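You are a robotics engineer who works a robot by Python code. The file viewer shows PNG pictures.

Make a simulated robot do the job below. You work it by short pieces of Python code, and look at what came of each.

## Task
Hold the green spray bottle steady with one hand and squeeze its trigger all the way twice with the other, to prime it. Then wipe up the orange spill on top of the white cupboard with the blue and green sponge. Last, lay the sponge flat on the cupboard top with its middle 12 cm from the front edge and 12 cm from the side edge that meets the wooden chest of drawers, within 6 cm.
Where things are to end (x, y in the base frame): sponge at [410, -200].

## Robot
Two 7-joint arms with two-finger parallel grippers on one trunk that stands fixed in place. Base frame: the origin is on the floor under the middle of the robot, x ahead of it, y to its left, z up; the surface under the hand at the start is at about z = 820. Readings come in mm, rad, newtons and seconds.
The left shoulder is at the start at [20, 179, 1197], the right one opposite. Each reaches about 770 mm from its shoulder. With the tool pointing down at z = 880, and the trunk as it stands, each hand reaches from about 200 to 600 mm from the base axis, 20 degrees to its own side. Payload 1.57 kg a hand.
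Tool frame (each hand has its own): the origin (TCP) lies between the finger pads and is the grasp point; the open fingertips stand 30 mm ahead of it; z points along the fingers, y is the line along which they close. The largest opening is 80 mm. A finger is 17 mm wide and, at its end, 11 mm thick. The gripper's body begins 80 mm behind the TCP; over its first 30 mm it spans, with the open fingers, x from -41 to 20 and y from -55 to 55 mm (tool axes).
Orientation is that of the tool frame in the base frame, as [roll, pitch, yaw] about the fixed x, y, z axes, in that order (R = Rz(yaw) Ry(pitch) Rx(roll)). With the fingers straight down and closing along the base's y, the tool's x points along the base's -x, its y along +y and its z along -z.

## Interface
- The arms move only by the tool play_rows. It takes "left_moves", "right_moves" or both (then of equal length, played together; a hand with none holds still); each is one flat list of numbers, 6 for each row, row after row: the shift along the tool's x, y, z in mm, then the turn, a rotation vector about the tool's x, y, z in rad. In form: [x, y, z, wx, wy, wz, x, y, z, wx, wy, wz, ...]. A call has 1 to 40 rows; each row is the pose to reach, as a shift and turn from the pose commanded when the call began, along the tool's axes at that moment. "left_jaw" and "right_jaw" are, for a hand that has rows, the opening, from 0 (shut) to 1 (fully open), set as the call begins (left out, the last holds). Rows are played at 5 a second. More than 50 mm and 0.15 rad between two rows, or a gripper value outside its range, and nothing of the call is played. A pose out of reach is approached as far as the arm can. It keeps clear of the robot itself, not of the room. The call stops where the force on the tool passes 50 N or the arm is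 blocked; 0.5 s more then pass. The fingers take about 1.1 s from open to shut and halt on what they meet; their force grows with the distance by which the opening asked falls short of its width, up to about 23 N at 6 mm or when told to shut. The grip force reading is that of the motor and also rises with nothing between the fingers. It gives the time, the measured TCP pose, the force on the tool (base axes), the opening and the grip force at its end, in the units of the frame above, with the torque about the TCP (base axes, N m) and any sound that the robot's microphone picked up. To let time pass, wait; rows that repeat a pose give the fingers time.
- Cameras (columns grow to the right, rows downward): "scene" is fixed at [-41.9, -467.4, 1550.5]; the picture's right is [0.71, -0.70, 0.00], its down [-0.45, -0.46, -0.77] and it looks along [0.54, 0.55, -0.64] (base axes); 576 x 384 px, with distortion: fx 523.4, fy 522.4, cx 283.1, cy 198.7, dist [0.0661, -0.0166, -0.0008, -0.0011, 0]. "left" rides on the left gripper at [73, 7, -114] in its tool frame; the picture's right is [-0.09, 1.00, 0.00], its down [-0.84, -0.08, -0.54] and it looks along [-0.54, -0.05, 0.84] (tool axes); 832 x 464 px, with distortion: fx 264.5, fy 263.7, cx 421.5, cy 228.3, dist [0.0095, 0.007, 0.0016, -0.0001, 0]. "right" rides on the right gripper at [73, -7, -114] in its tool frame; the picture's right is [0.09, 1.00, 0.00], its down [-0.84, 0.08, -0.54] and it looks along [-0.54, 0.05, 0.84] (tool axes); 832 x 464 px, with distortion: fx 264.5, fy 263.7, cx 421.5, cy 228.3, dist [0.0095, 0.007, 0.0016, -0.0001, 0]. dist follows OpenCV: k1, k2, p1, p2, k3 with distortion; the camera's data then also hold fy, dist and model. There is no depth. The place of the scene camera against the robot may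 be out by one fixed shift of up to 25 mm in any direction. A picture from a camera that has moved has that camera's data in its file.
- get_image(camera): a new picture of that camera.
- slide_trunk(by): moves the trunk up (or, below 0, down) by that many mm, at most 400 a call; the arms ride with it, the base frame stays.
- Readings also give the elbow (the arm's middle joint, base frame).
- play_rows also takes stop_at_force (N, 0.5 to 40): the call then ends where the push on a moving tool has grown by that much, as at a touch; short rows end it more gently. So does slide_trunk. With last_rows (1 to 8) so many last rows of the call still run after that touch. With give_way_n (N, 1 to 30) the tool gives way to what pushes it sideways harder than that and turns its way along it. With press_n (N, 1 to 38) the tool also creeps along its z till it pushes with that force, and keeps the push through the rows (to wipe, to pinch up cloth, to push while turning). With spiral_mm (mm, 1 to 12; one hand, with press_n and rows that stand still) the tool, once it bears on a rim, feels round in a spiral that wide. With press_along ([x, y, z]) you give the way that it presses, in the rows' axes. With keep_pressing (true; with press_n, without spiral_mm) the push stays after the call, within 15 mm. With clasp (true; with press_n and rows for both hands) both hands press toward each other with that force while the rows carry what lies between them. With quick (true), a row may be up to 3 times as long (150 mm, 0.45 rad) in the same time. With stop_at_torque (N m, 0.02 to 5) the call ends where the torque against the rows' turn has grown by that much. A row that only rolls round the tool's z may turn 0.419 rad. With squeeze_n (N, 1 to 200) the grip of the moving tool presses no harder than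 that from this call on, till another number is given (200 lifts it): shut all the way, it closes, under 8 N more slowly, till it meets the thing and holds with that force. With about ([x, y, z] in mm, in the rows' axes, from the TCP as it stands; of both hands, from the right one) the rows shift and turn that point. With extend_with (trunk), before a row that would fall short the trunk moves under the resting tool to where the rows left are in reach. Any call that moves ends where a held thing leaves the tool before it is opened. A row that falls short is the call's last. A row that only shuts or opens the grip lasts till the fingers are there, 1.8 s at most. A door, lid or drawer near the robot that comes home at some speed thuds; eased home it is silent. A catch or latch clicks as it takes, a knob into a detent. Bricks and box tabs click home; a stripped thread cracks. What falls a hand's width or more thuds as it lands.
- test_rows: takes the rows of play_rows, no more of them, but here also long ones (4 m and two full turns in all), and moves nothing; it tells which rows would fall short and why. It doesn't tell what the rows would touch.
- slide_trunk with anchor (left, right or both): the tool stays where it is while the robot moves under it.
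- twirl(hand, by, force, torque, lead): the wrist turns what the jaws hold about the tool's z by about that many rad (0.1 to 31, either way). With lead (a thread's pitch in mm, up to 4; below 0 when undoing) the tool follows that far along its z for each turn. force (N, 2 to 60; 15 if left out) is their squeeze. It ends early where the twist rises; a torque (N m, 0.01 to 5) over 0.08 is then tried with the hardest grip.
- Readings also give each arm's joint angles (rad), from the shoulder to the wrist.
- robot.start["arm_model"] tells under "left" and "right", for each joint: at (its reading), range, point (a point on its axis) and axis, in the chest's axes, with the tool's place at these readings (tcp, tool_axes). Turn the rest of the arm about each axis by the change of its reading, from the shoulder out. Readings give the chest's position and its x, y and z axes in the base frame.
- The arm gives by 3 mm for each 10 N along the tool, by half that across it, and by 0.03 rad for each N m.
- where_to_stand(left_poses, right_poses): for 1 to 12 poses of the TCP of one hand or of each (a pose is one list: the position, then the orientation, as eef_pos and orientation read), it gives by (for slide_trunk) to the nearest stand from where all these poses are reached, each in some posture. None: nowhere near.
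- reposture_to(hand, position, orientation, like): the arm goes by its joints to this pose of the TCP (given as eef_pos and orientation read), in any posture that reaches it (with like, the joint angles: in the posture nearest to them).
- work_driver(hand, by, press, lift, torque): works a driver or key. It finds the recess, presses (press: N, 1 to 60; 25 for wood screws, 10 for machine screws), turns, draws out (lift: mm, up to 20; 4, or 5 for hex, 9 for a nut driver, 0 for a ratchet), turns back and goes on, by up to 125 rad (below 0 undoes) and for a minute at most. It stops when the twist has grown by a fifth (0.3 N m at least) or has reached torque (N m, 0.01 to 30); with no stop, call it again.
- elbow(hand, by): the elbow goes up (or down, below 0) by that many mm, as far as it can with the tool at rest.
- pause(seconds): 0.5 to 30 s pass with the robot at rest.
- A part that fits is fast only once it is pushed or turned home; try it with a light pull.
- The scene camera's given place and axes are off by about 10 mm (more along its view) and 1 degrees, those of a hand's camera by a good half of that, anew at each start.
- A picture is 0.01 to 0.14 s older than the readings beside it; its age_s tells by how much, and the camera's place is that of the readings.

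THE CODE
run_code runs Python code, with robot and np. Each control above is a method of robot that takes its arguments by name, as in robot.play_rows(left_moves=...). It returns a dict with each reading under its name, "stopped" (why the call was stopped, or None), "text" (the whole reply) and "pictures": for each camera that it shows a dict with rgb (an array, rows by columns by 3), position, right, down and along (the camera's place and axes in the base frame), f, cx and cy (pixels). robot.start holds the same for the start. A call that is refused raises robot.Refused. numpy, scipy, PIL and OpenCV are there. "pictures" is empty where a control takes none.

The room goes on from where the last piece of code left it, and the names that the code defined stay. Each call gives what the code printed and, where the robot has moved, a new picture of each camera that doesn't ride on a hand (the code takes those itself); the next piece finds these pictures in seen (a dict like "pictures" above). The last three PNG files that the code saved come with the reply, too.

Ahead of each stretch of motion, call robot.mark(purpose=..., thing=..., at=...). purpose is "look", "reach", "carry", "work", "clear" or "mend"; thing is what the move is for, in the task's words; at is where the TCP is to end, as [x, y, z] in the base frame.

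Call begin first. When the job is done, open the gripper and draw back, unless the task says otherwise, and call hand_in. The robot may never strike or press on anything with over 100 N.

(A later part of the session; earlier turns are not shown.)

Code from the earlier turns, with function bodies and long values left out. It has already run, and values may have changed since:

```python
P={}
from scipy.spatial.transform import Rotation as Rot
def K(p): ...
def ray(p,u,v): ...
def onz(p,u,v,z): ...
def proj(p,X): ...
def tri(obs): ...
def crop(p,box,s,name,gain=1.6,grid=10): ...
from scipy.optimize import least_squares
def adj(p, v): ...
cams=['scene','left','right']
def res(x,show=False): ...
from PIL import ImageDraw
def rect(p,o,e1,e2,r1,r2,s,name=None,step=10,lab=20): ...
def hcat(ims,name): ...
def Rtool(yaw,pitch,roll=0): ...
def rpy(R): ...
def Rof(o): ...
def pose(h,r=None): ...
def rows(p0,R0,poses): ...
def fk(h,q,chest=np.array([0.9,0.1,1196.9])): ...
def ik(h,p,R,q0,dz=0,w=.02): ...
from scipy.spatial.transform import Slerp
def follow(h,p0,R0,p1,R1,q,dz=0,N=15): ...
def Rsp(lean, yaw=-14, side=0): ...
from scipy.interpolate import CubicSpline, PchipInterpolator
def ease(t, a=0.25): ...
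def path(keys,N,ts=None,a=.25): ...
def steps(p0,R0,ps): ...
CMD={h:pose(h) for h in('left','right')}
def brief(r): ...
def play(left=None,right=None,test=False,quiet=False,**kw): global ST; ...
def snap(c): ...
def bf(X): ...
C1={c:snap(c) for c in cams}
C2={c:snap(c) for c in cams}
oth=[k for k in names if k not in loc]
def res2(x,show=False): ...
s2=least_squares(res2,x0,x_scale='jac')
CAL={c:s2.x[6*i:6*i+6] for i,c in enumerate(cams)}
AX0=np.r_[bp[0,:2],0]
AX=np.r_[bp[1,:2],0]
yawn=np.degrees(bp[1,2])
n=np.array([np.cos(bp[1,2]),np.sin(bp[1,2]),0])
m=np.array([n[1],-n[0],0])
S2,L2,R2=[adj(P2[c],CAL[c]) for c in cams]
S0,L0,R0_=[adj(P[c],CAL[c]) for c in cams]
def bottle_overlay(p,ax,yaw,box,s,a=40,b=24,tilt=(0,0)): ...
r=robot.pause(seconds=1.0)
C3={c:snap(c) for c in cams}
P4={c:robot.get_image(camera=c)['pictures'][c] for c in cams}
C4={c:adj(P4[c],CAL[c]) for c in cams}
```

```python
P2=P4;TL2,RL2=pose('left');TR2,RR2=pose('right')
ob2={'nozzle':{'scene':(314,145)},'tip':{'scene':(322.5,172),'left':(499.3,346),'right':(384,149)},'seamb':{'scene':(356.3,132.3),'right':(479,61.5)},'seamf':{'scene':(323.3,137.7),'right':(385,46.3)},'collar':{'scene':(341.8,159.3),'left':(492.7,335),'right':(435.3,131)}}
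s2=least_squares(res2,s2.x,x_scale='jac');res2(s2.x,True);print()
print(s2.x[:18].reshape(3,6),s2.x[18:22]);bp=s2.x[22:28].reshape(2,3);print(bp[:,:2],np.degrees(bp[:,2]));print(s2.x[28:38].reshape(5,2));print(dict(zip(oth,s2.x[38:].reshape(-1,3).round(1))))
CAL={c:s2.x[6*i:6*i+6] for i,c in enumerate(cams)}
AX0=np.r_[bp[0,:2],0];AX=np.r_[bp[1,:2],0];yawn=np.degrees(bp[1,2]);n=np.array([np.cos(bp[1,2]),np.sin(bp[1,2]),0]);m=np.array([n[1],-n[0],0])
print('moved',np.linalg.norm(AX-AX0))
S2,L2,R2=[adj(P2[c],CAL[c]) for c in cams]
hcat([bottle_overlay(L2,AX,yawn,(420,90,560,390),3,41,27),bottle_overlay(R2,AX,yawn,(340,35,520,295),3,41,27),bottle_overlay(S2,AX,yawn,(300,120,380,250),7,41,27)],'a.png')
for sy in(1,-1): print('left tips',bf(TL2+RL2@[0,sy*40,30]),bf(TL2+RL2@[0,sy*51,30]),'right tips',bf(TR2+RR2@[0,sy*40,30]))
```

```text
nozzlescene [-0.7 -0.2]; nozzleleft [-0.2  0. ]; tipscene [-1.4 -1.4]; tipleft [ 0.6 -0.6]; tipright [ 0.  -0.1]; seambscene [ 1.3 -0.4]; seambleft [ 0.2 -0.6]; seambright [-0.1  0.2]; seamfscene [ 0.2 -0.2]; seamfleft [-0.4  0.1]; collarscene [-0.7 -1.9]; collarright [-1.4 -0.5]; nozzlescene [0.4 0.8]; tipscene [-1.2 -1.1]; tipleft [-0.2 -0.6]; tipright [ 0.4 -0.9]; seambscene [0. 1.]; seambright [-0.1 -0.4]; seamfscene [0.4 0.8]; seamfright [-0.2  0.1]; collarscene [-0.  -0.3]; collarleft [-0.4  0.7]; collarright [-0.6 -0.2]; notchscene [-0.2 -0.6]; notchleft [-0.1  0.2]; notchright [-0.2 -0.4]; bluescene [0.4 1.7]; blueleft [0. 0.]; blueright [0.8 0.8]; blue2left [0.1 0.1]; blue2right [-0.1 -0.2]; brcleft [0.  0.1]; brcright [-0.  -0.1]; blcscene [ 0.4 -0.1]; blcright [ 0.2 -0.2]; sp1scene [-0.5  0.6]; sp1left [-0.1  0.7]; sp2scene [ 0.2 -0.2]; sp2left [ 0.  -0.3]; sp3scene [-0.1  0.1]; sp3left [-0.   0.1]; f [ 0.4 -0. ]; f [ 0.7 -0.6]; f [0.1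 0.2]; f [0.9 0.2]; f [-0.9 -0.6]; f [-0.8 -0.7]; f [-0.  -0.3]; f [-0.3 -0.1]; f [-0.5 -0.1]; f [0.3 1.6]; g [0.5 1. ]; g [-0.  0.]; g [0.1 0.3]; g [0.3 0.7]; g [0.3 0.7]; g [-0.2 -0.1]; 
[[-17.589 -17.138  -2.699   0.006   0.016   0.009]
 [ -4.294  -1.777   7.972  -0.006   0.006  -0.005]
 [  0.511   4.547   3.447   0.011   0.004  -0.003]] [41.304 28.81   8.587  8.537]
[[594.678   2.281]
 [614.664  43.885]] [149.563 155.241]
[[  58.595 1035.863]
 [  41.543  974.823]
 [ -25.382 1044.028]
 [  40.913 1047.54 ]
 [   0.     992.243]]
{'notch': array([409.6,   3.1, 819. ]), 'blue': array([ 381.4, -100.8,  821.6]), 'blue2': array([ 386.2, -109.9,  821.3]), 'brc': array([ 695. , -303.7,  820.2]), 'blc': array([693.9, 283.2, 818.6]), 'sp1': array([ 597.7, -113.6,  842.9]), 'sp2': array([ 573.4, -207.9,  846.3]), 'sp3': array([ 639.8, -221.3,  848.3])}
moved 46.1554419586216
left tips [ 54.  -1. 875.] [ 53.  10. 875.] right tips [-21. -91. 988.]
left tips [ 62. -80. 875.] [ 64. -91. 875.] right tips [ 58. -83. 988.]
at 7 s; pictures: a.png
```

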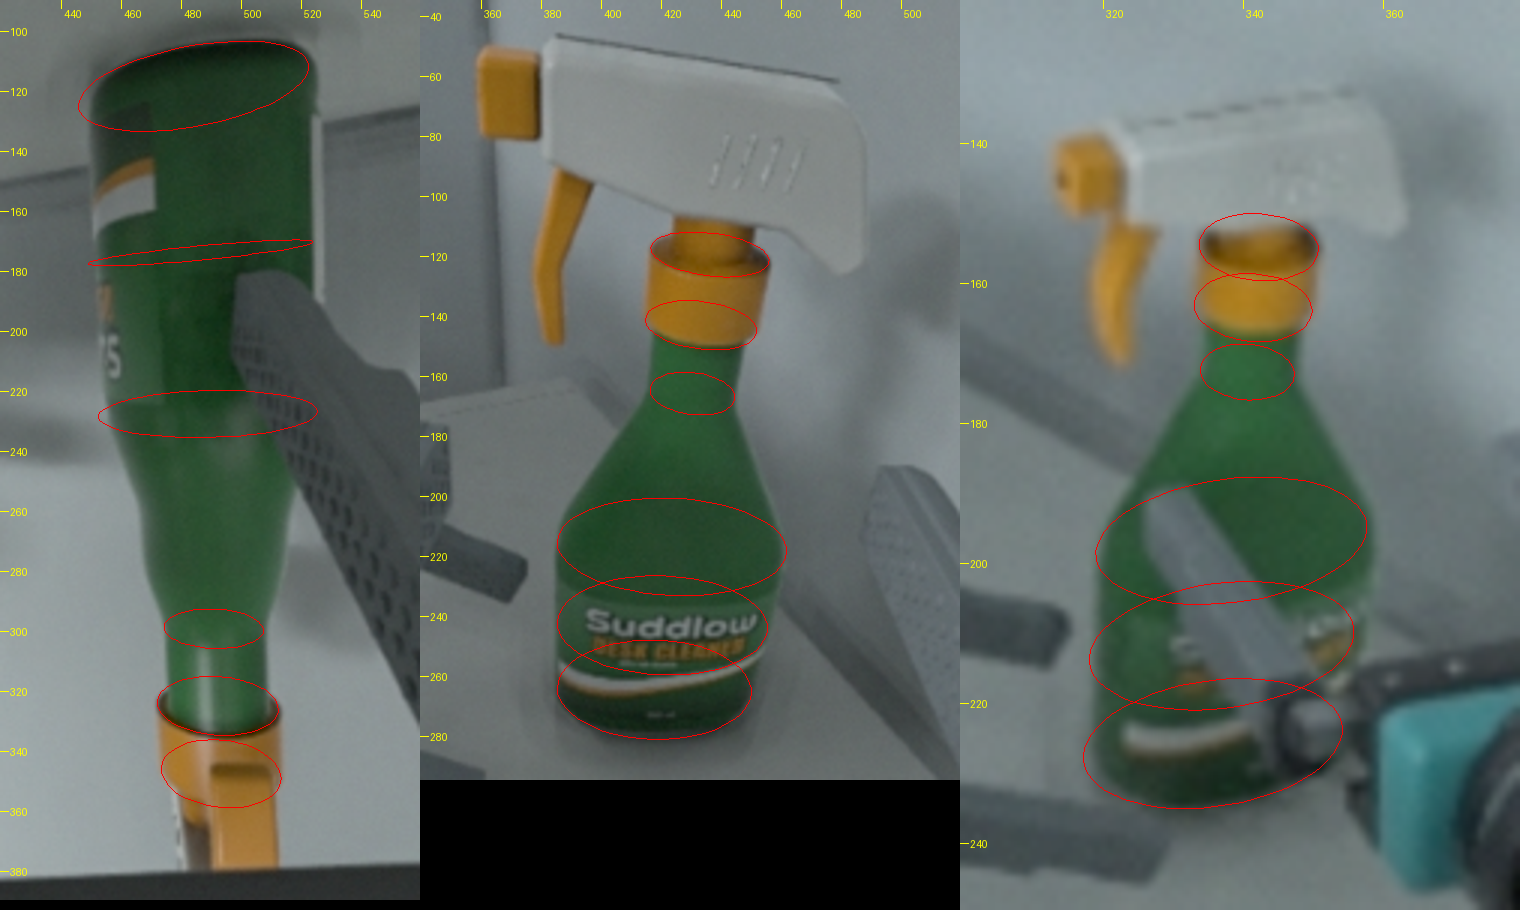

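```python
def BF(nn,mm,z): return AX+nn*n+mm*m+[0,0,z]
RL=Rtool(yawn-180,25)
p0,R0=CMD['left'];b0=np.array([(p0-AX)@n,(p0-AX)@m,p0[2]]);print(b0)
N=12;s=ease(np.arange(1,N+1)/N,.2)
fn=PchipInterpolator([0,.3,.5,1],[b0[0],b0[0]+2,76,10]);fm=PchipInterpolator([0,.3,.5,1],[b0[1],-9,1,1]);fz=PchipInterpolator([0,1],[b0[2],879])
sl=Slerp([0,.5,1],Rot.from_matrix([R0,RL,RL]))
pl=[(BF(fn(t),fm(t),fz(t)),sl(min(t,1)).as_matrix()) for t in s]
t_=np.linspace(0,2*np.pi,200);E=np.stack([41*np.sign(np.cos(t_))*abs(np.cos(t_))**.85,1+27*np.sign(np.sin(t_))*abs(np.sin(t_))**.85],1)
for p,R in pl:
    F=np.array([p+R@[x,sy*y,z] for sy in(1,-1) for y in(40,51) for x in(-8.5,8.5) for z in np.arange(-40,31,5)])-AX
    F2=np.stack([F@n,F@m],1);print(bf(p),round(np.min(np.linalg.norm(F2[:,None]-E[None],axis=2)),1),end=' | ')
play(pl,test=True)
```

```text
[ 84.467 -37.142 888.   ]
[ 85. -35. 888.] 9.4 | [ 86. -27. 887.] 11.6 | [ 86. -18. 886.] 16.5 | [ 86. -10. 885.] 22.1 | [ 83.  -3. 884.] 25.4 | [ 76.   1. 884.] 24.7 | [ 67.   1. 883.] 20.2 | [ 56.   1. 882.] 16.0 | [ 42.   1. 881.] 13.4 | [ 26.   1. 880.] 13.0 | [ 14.   1. 879.] 13.0 | [ 10.   1. 879.] 13.0 | [array([16.045,  0.021])] every row is in reach
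at 7 s; pictures: scene
```

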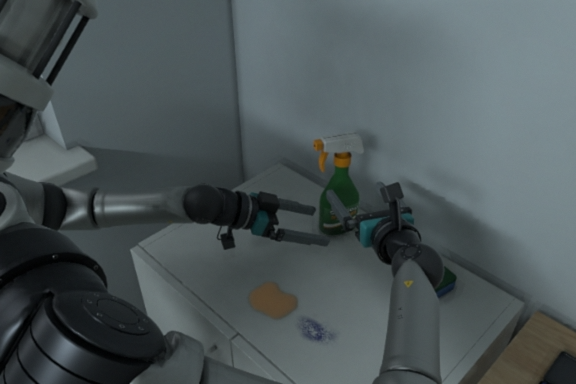

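```python
robot.mark(purpose="reach",thing="green spray bottle",at=[float(v) for v in pl[-1][0]])
r=play(pl)
P5={c:robot.get_image(camera=c)['pictures'][c] for c in cams};C5={c:adj(P5[c],CAL[c]) for c in cams}
bottle_overlay(C5['left'],AX,yawn,(200,0,650,464),2,41,27).save('a.png');bottle_overlay(C5['right'],AX,yawn,(200,20,560,330),3,41,27).save('b.png')
```

```text
t 10.0 stopped None
left [606.0, 47.7, 879.3] [3.138, 1.132, 2.706] F [0.1, -0.2, -0.3] M [0.01, 0.01, -0.02] w 80.0 g 0.1 q [0.639, 0.374, -0.808, 1.333, -2.796, 0.489, -2.766] el [201.4, 266.1, 981.8]
right [546.5, -52.8, 993.3] [-3.118, -1.395, 1.013] F [0.1, 0.4, 0.6] M [-0.01, 0.0, 0.01] w 79.8 g 0.1 q [0.77, 0.698, -0.88, 1.463, -0.997, 0.532, -1.199] el [196.7, -350.6, 1039.1]
chest [1.0, 0.1, 1196.4] ["left joints allow a turn about the tool's z of: [0.349, -2.094]"]
at 10 s; pictures: scene, a.png, b.png
```

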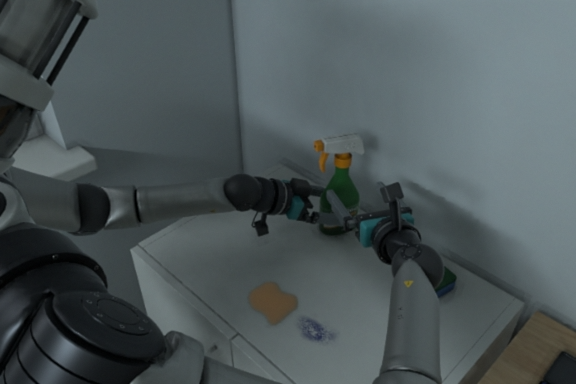

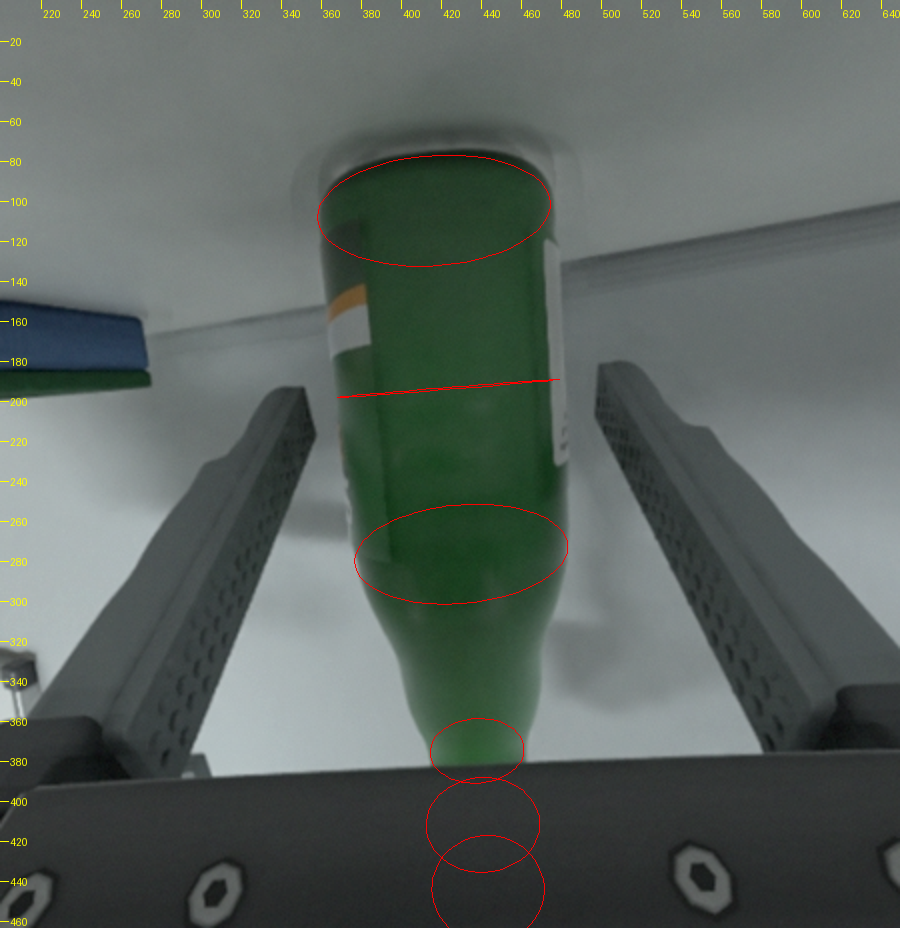

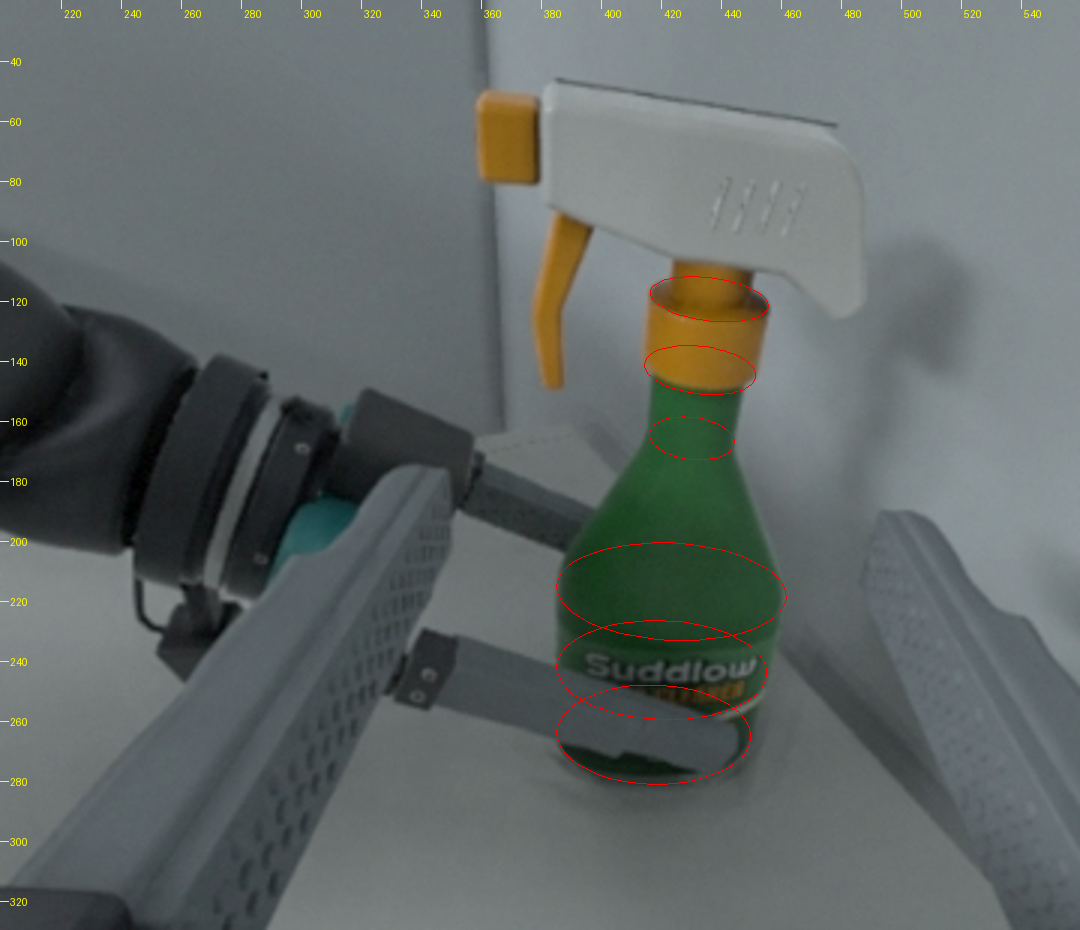

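```python
robot.mark(purpose="reach",thing="green spray bottle",at=[float(v) for v in CMD['left'][0]])
r=play([CMD['left']],left_jaw=0.0)
if 45<r['left_width']<60:
    p0,R0=CMD['left'];d=(AX0-AX)*0.48
    pl=[(p0+d*f+[0,0,h],R0) for f,h in((.05,3),(.3,4),(.7,4),(.95,2.5),(1,-0.5))]
    robot.mark(purpose="mend",thing="green spray bottle",at=[float(v) for v in pl[-1][0]])
    r=play(pl);AX=AX+d
P6={c:robot.get_image(camera=c)['pictures'][c] for c in cams};C6={c:adj(P6[c],CAL[c]) for c in cams}
bottle_overlay(C6['left'],AX,yawn,(200,0,650,464),2,41,27).save('a.png');bottle_overlay(C6['right'],AX,yawn,(280,10,560,330),4,41,27).save('b.png')
rect(C6['right'],AX,-n,[0,0,1],(-90,60),(900,1065),6,'c.png')
```

```text
t 11.3 stopped None
left [605.9, 47.7, 879.5] [3.137, 1.134, 2.704] F [0.2, -1.1, -0.3] M [-0.01, -0.01, -0.02] w 50.6 g 22.9 q [0.639, 0.374, -0.808, 1.335, -2.796, 0.489, -2.766] el [201.4, 266.1, 981.8]
right [546.4, -52.6, 993.3] [-3.116, -1.395, 1.011] F [0.6, -0.2, -0.8] M [-0.02, 0.0, 0.01] w 79.8 g 0.0 q [0.77, 0.696, -0.88, 1.461, -0.997, 0.532, -1.199] el [196.7, -348.1, 1041.3]
chest [0.9, 0.1, 1196.4] ["left joints allow a turn about the tool's z of: [0.349, -2.094]"]
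t 12.8 stopped None
left [597.5, 29.6, 878.9] [3.138, 1.129, 2.707] F [-0.1, 0.6, -3.9] M [0.01, 0.03, -0.01] w 50.6 g 22.6 q [0.593, 0.321, -0.759, 1.377, -2.866, 0.541, -2.77] el [196.5, 252.2, 972.7]
right [546.8, -52.8, 993.1] [-3.116, -1.392, 1.013] F [0.2, -0.3, 0.5] M [0.02, -0.04, -0.05] w 79.8 g 0.0 q [0.77, 0.696, -0.88, 1.461, -0.995, 0.532, -1.199] el [196.7, -348.1, 1041.3]
chest [1.3, 0.0, 1196.5] ["left joints allow a turn about the tool's z of: [0.175, -1.745]"]
at 13 s; pictures: scene, a.png, b.png, c.png
```

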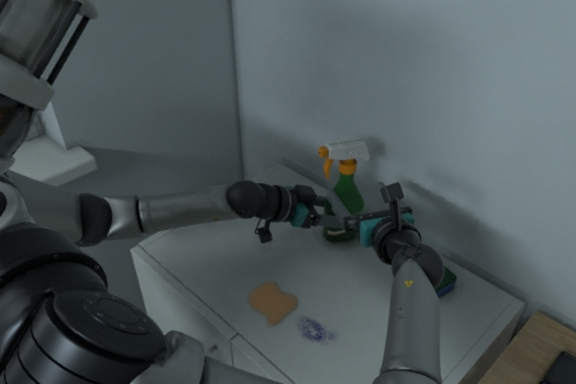

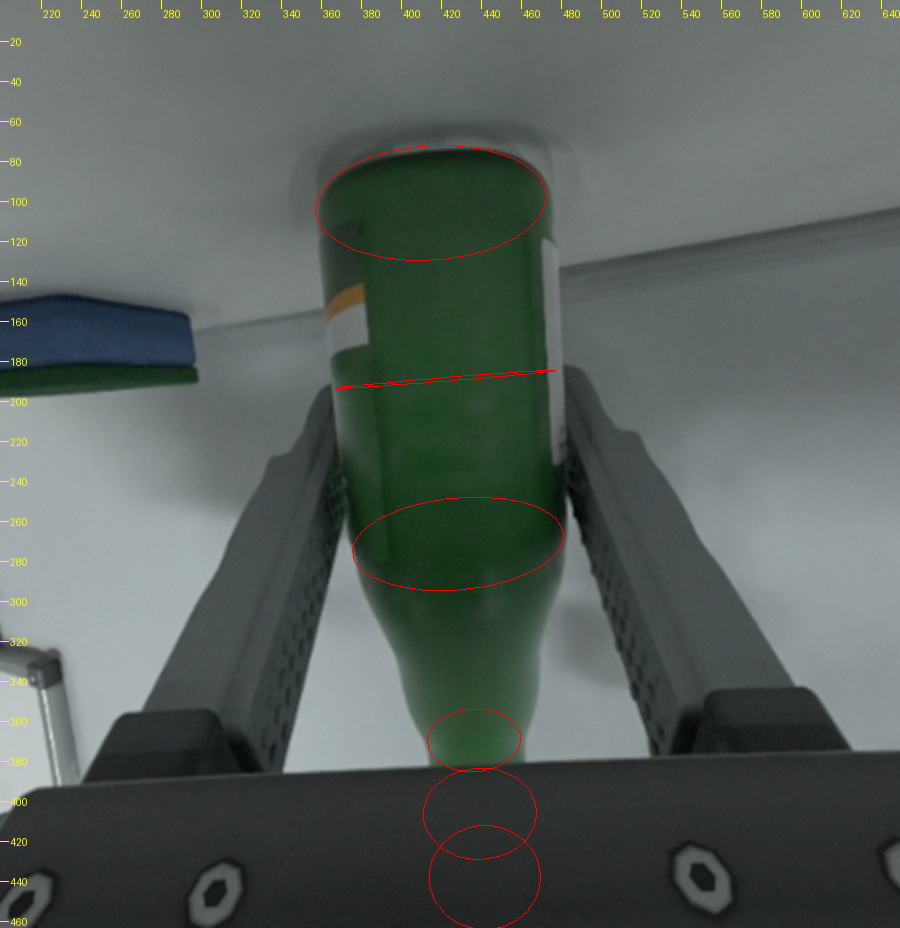

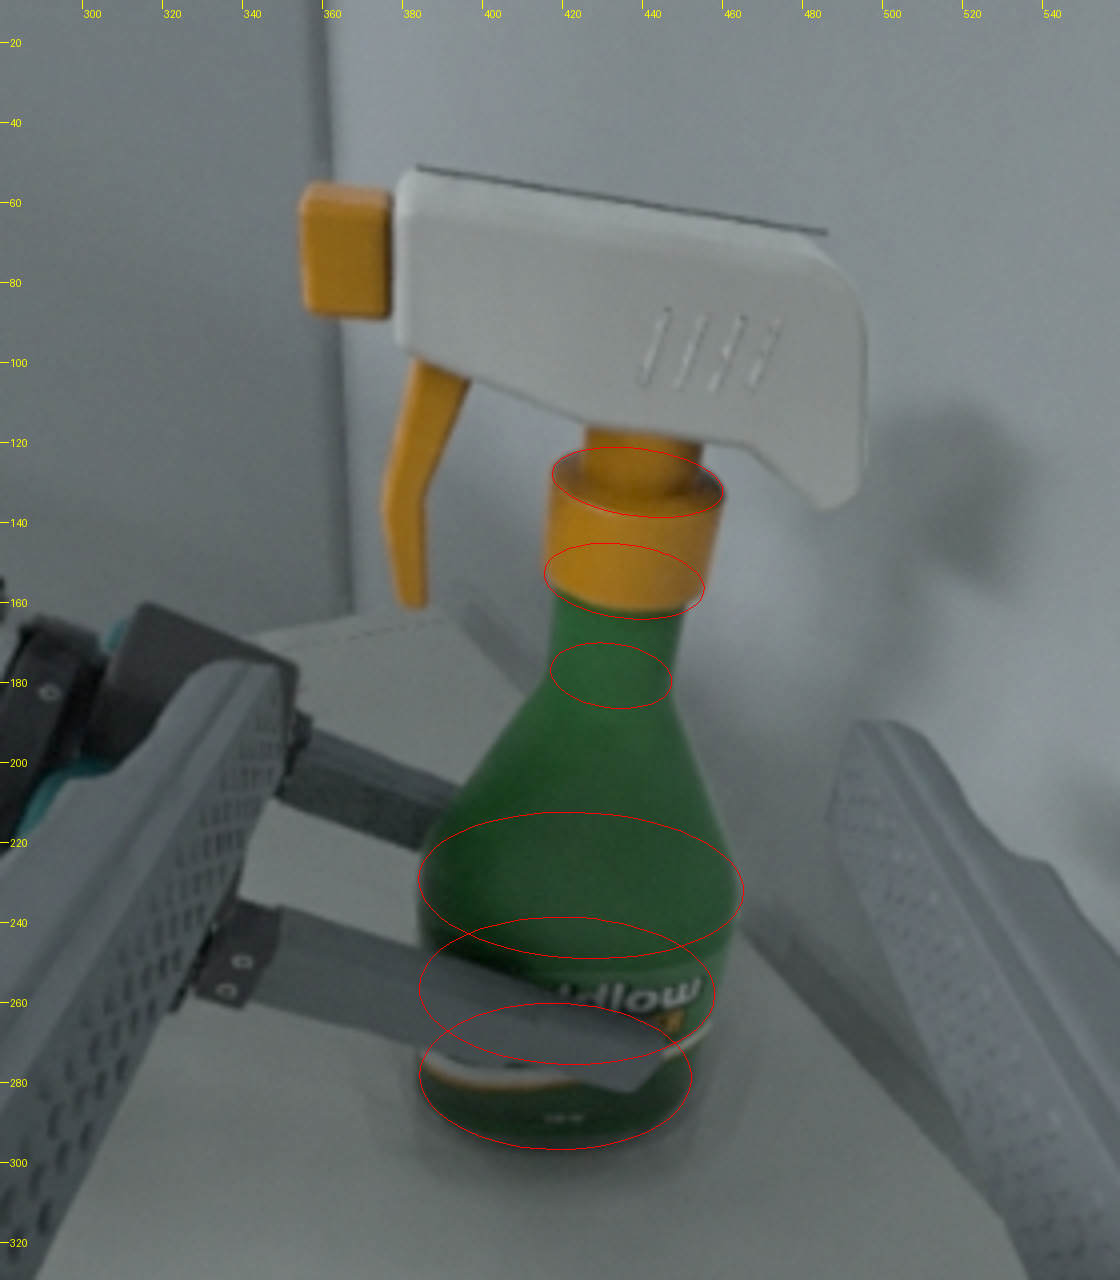

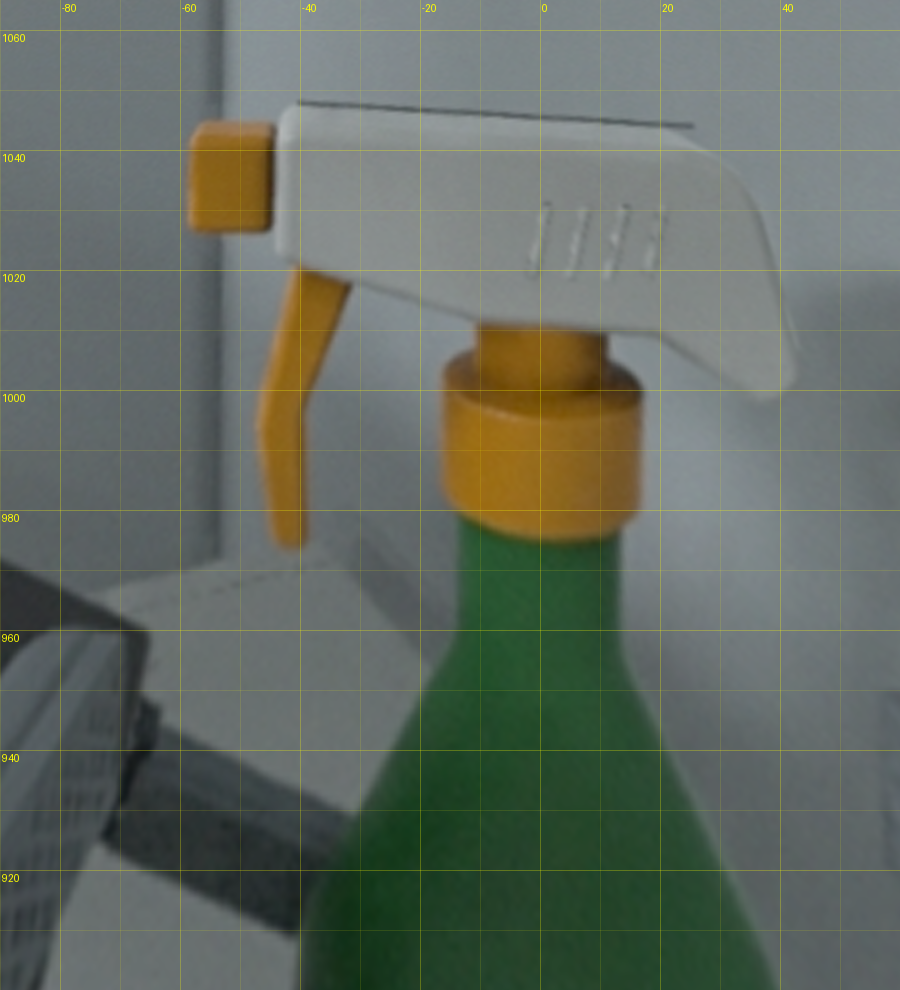

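```python
hcat([rect(p,[0,0,820],[0,-1,0],[1,0,0],(-80,150),(270,470),2,step=10,lab=50) for p in (adj(P['scene'],CAL['scene']),adj(P4['scene'],CAL['scene']),C5['scene'],C6['scene'])],'a.png')
print(CMD['left'][0],AX)
```

```text
[596.409  29.011 878.5  ] [605.071  23.915   0.   ]
at 13 s; pictures: a.png
```

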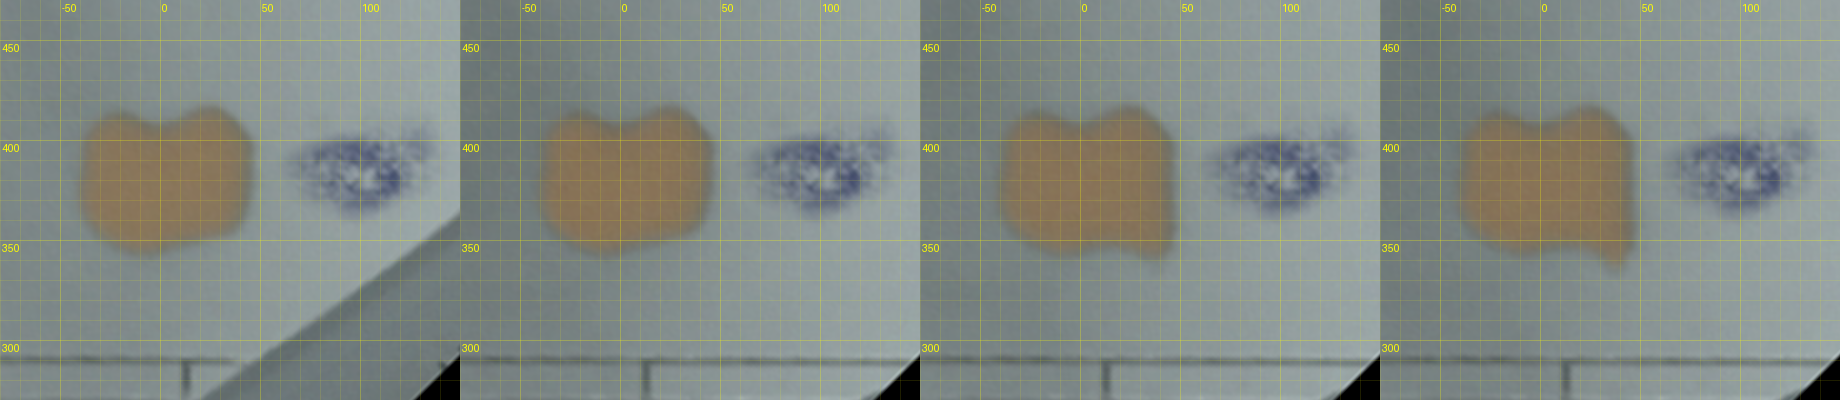

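```python
AX=AX+np.array([0.6,0.5,0])
RR=Rtool(yawn-90,10,180)
p0,R0=CMD['right'];b0=np.array([(p0-AX)@n,(p0-AX)@m,p0[2]]);print(b0)
N=6;s=ease(np.arange(1,N+1)/N,.25)
fn=PchipInterpolator([0,.4,1],[b0[0],15,15]);fm=PchipInterpolator([0,1],[b0[1],0]);fz=PchipInterpolator([0,.55,1],[b0[2],982,979.5])
sl=Slerp([0,.45,1],Rot.from_matrix([R0,RR,RR]))
pr=[(BF(fn(t),fm(t),fz(t)),sl(min(t,1)).as_matrix()) for t in s]
pL0,RL0=CMD['left'];pl=[(pL0+[0,0,-1.8*t],RL0) for t in s]
for p,R in pr: print(bf(p+R@[0,40,30]),bf(p+R@[0,-40,30]))
print(steps(p0,R0,pr))
robot.mark(purpose="reach",thing="trigger of the green spray bottle",at=[float(v) for v in pr[-1][0]])
r=play(pl,pr)
C7={c:snap(c) for c in cams}
crop(C7['right'],(250,0,620,330),4,'a.png',grid=20)
rect(C7['right'],AX,-n,[0,0,1],(-90,60),(930,1065),6,'b.png')
def spillview(p,name=None,s=3): return rect(p,[0,0,820],[0,-1,0],[1,0,0],(-100,150),(260,480),s,name,step=10,lab=50)
spillview(C7['scene'],'c.png')
```

```text
[ 22.038 -93.392 994.503]
[-22. -60. 987.] [ 58. -54. 987.]
[-25. -39. 981.] [ 55. -36. 981.]
[-25. -17. 977.] [ 55. -17. 977.]
[-25.   4. 975.] [ 55.   4. 975.]
[-25.  23. 974.] [ 55.  23. 974.]
[-25.  30. 974.] [ 55.  30. 974.]
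(np.float64(21.16654396985332), 0.046148174820212516)
t 14.4 stopped None
left [595.8, 28.3, 879.1] [3.138, 1.132, 2.705] F [0.8, -0.2, 0.4] M [0.01, 0.06, 0.0] w 50.4 g 22.9 q [0.578, 0.309, -0.735, 1.375, -2.861, 0.541, -2.803] el [191.9, 249.8, 973.6]
right [590.8, 29.2, 977.7] [-3.135, -1.392, 1.129] F [0.8, -0.1, 0.5] M [0.0, 0.03, -0.01] w 79.8 g 0.0 q [0.916, 0.347, -0.89, 1.016, -0.99, 0.695, -1.377] el [255.1, -255.4, 1036.9]
chest [0.9, 0.0, 1196.7] ["left joints allow a turn about the tool's z of: [0.175, -1.745]", "right joints allow a turn about the tool's z of: [5.236, -1.745]"]
at 14 s; pictures: scene, a.png, b.png, c.png
```

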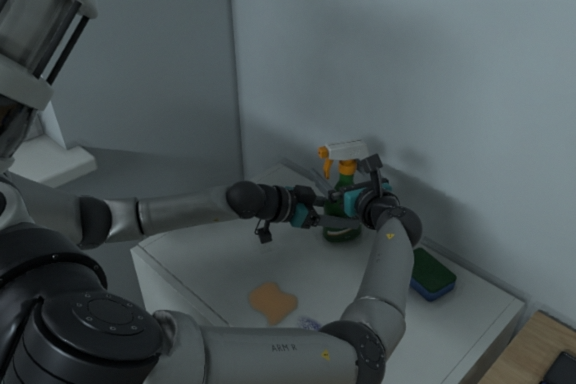

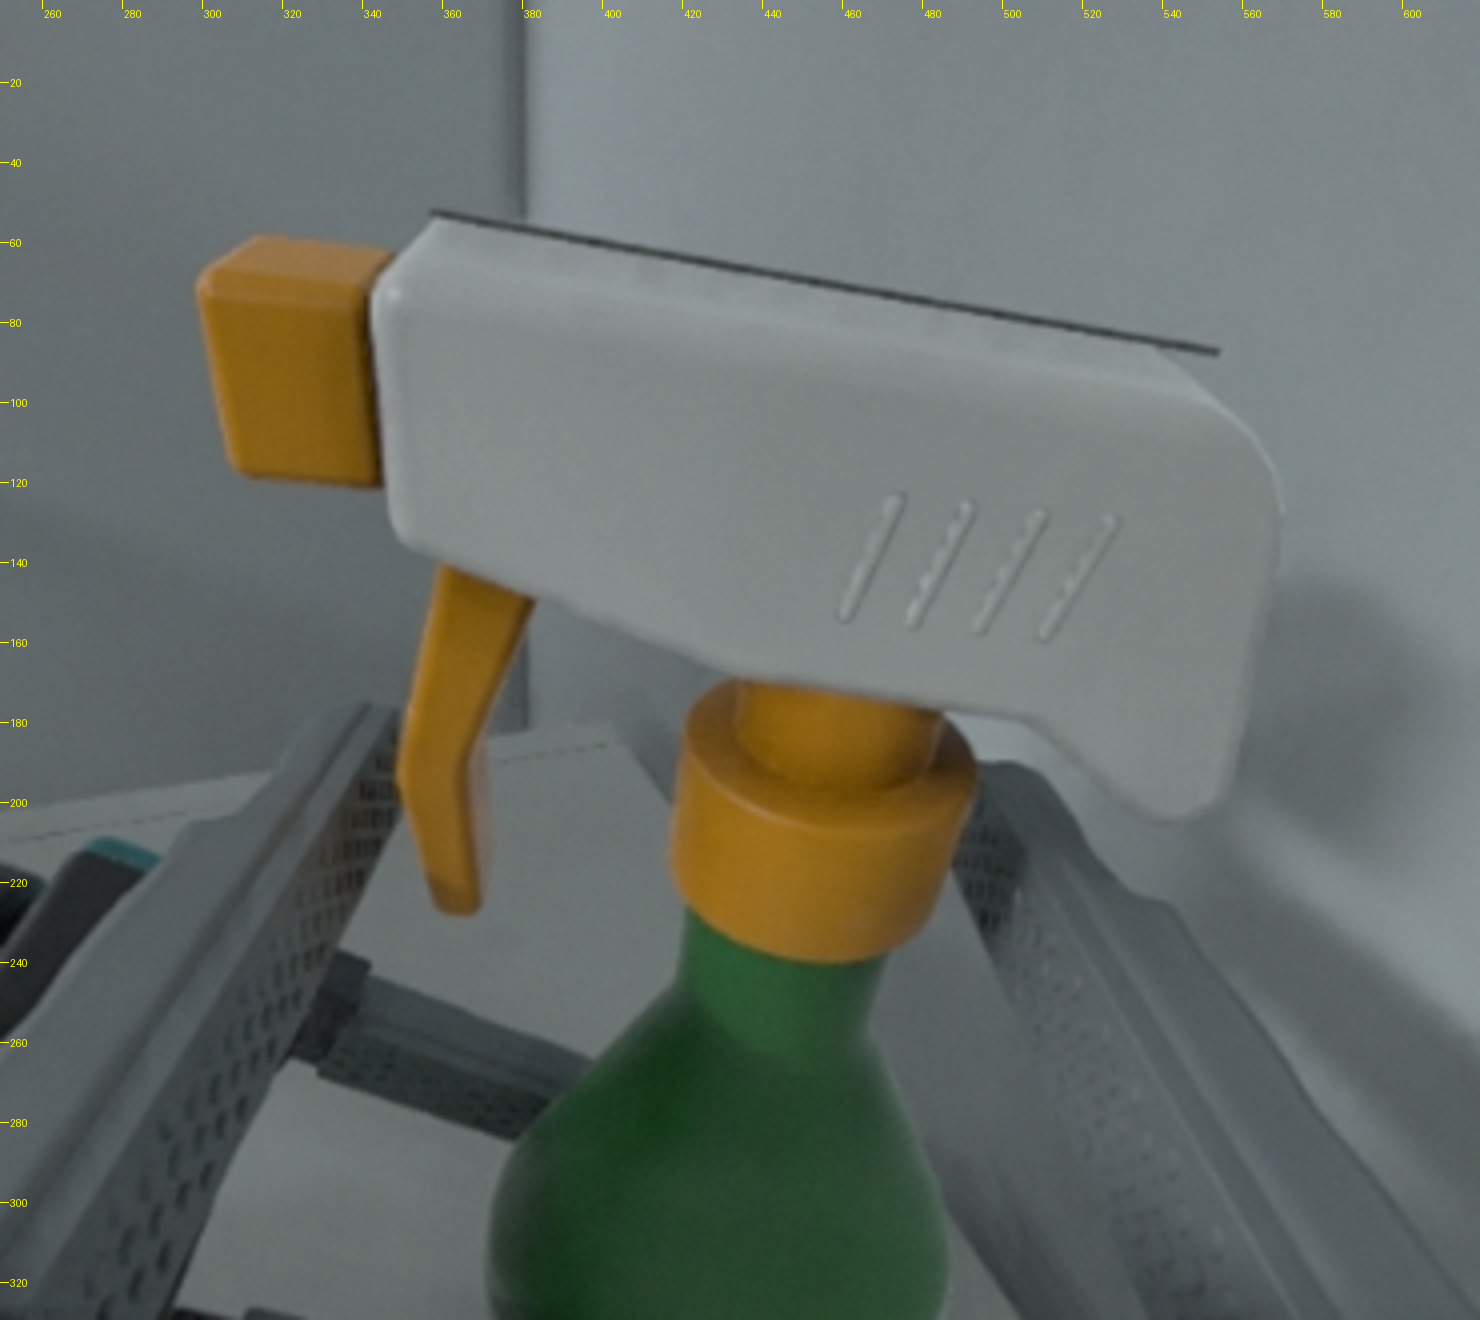

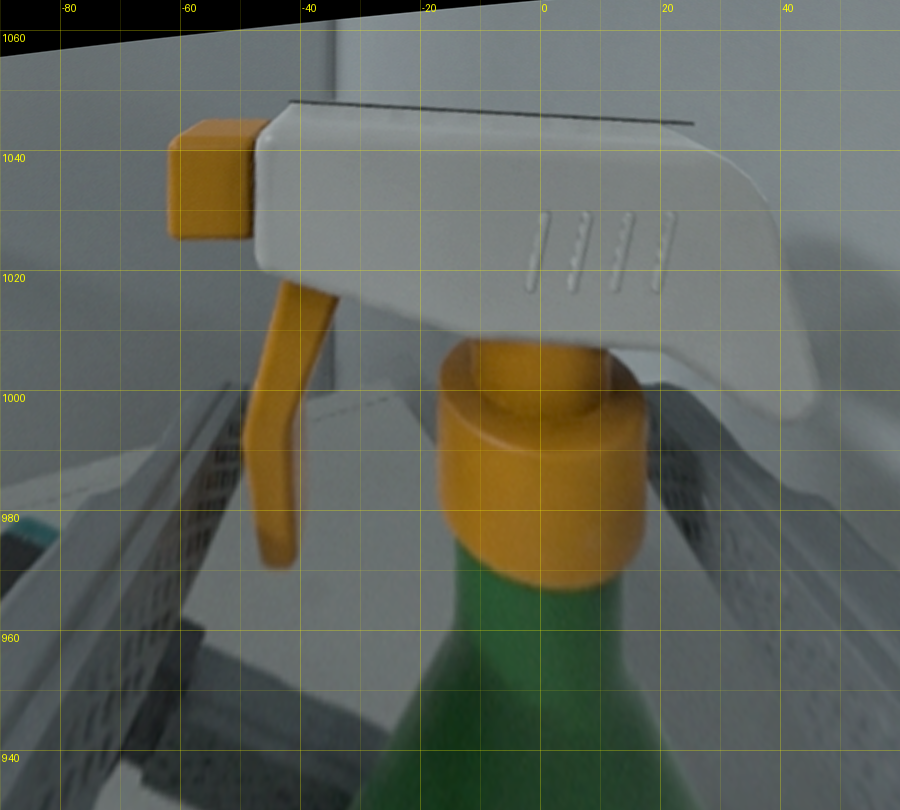

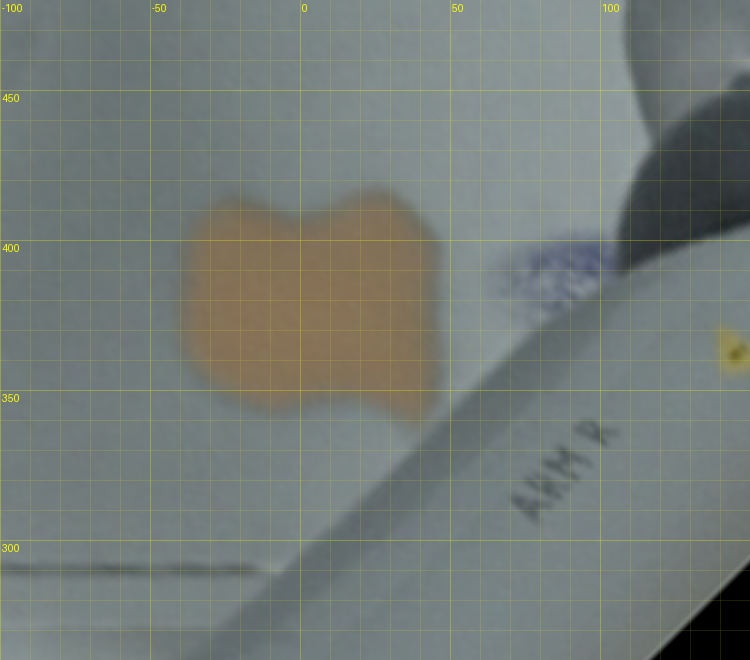

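```python
pO=CMD['right'][0].copy()
pr=[(pO-n*d+[0,0,.7],RR) for d in(5,7,7,7)]
robot.mark(purpose="work",thing="trigger of the green spray bottle",at=[float(v) for v in pr[-1][0]])
r=play(right=pr,right_jaw=0.0)
C8={c:snap(c) for c in cams}
crop(C8['right'],(250,0,620,330),4,'a.png',grid=20)
rect(C8['right'],AX,-n,[0,0,1],(-90,60),(930,1065),6,'b.png')
crop(C8['scene'],(220,120,420,340),5,'c.png',grid=20)
```

```text
t 16.3 stopped None
left [595.8, 28.4, 879.4] [3.139, 1.134, 2.706] F [-0.6, -0.7, 3.5] M [0.04, 0.11, 0.0] w 50.5 g 23.2 q [0.576, 0.307, -0.733, 1.377, -2.862, 0.541, -2.801] el [191.9, 249.8, 973.6]
right [598.2, 27.1, 978.2] [3.128, -1.398, 1.15] F [1.3, 0.4, 0.2] M [-0.04, -0.23, 0.02] w 49.0 g 22.5 q [0.927, 0.325, -0.873, 0.955, -0.977, 0.726, -1.415] el [257.0, -249.0, 1042.2]
chest [1.0, 0.2, 1196.7] ["right joints allow a turn about the tool's z of: [5.236, -1.571]", 'heard: click']
at 16 s; pictures: scene, a.png, b.png, c.png
```

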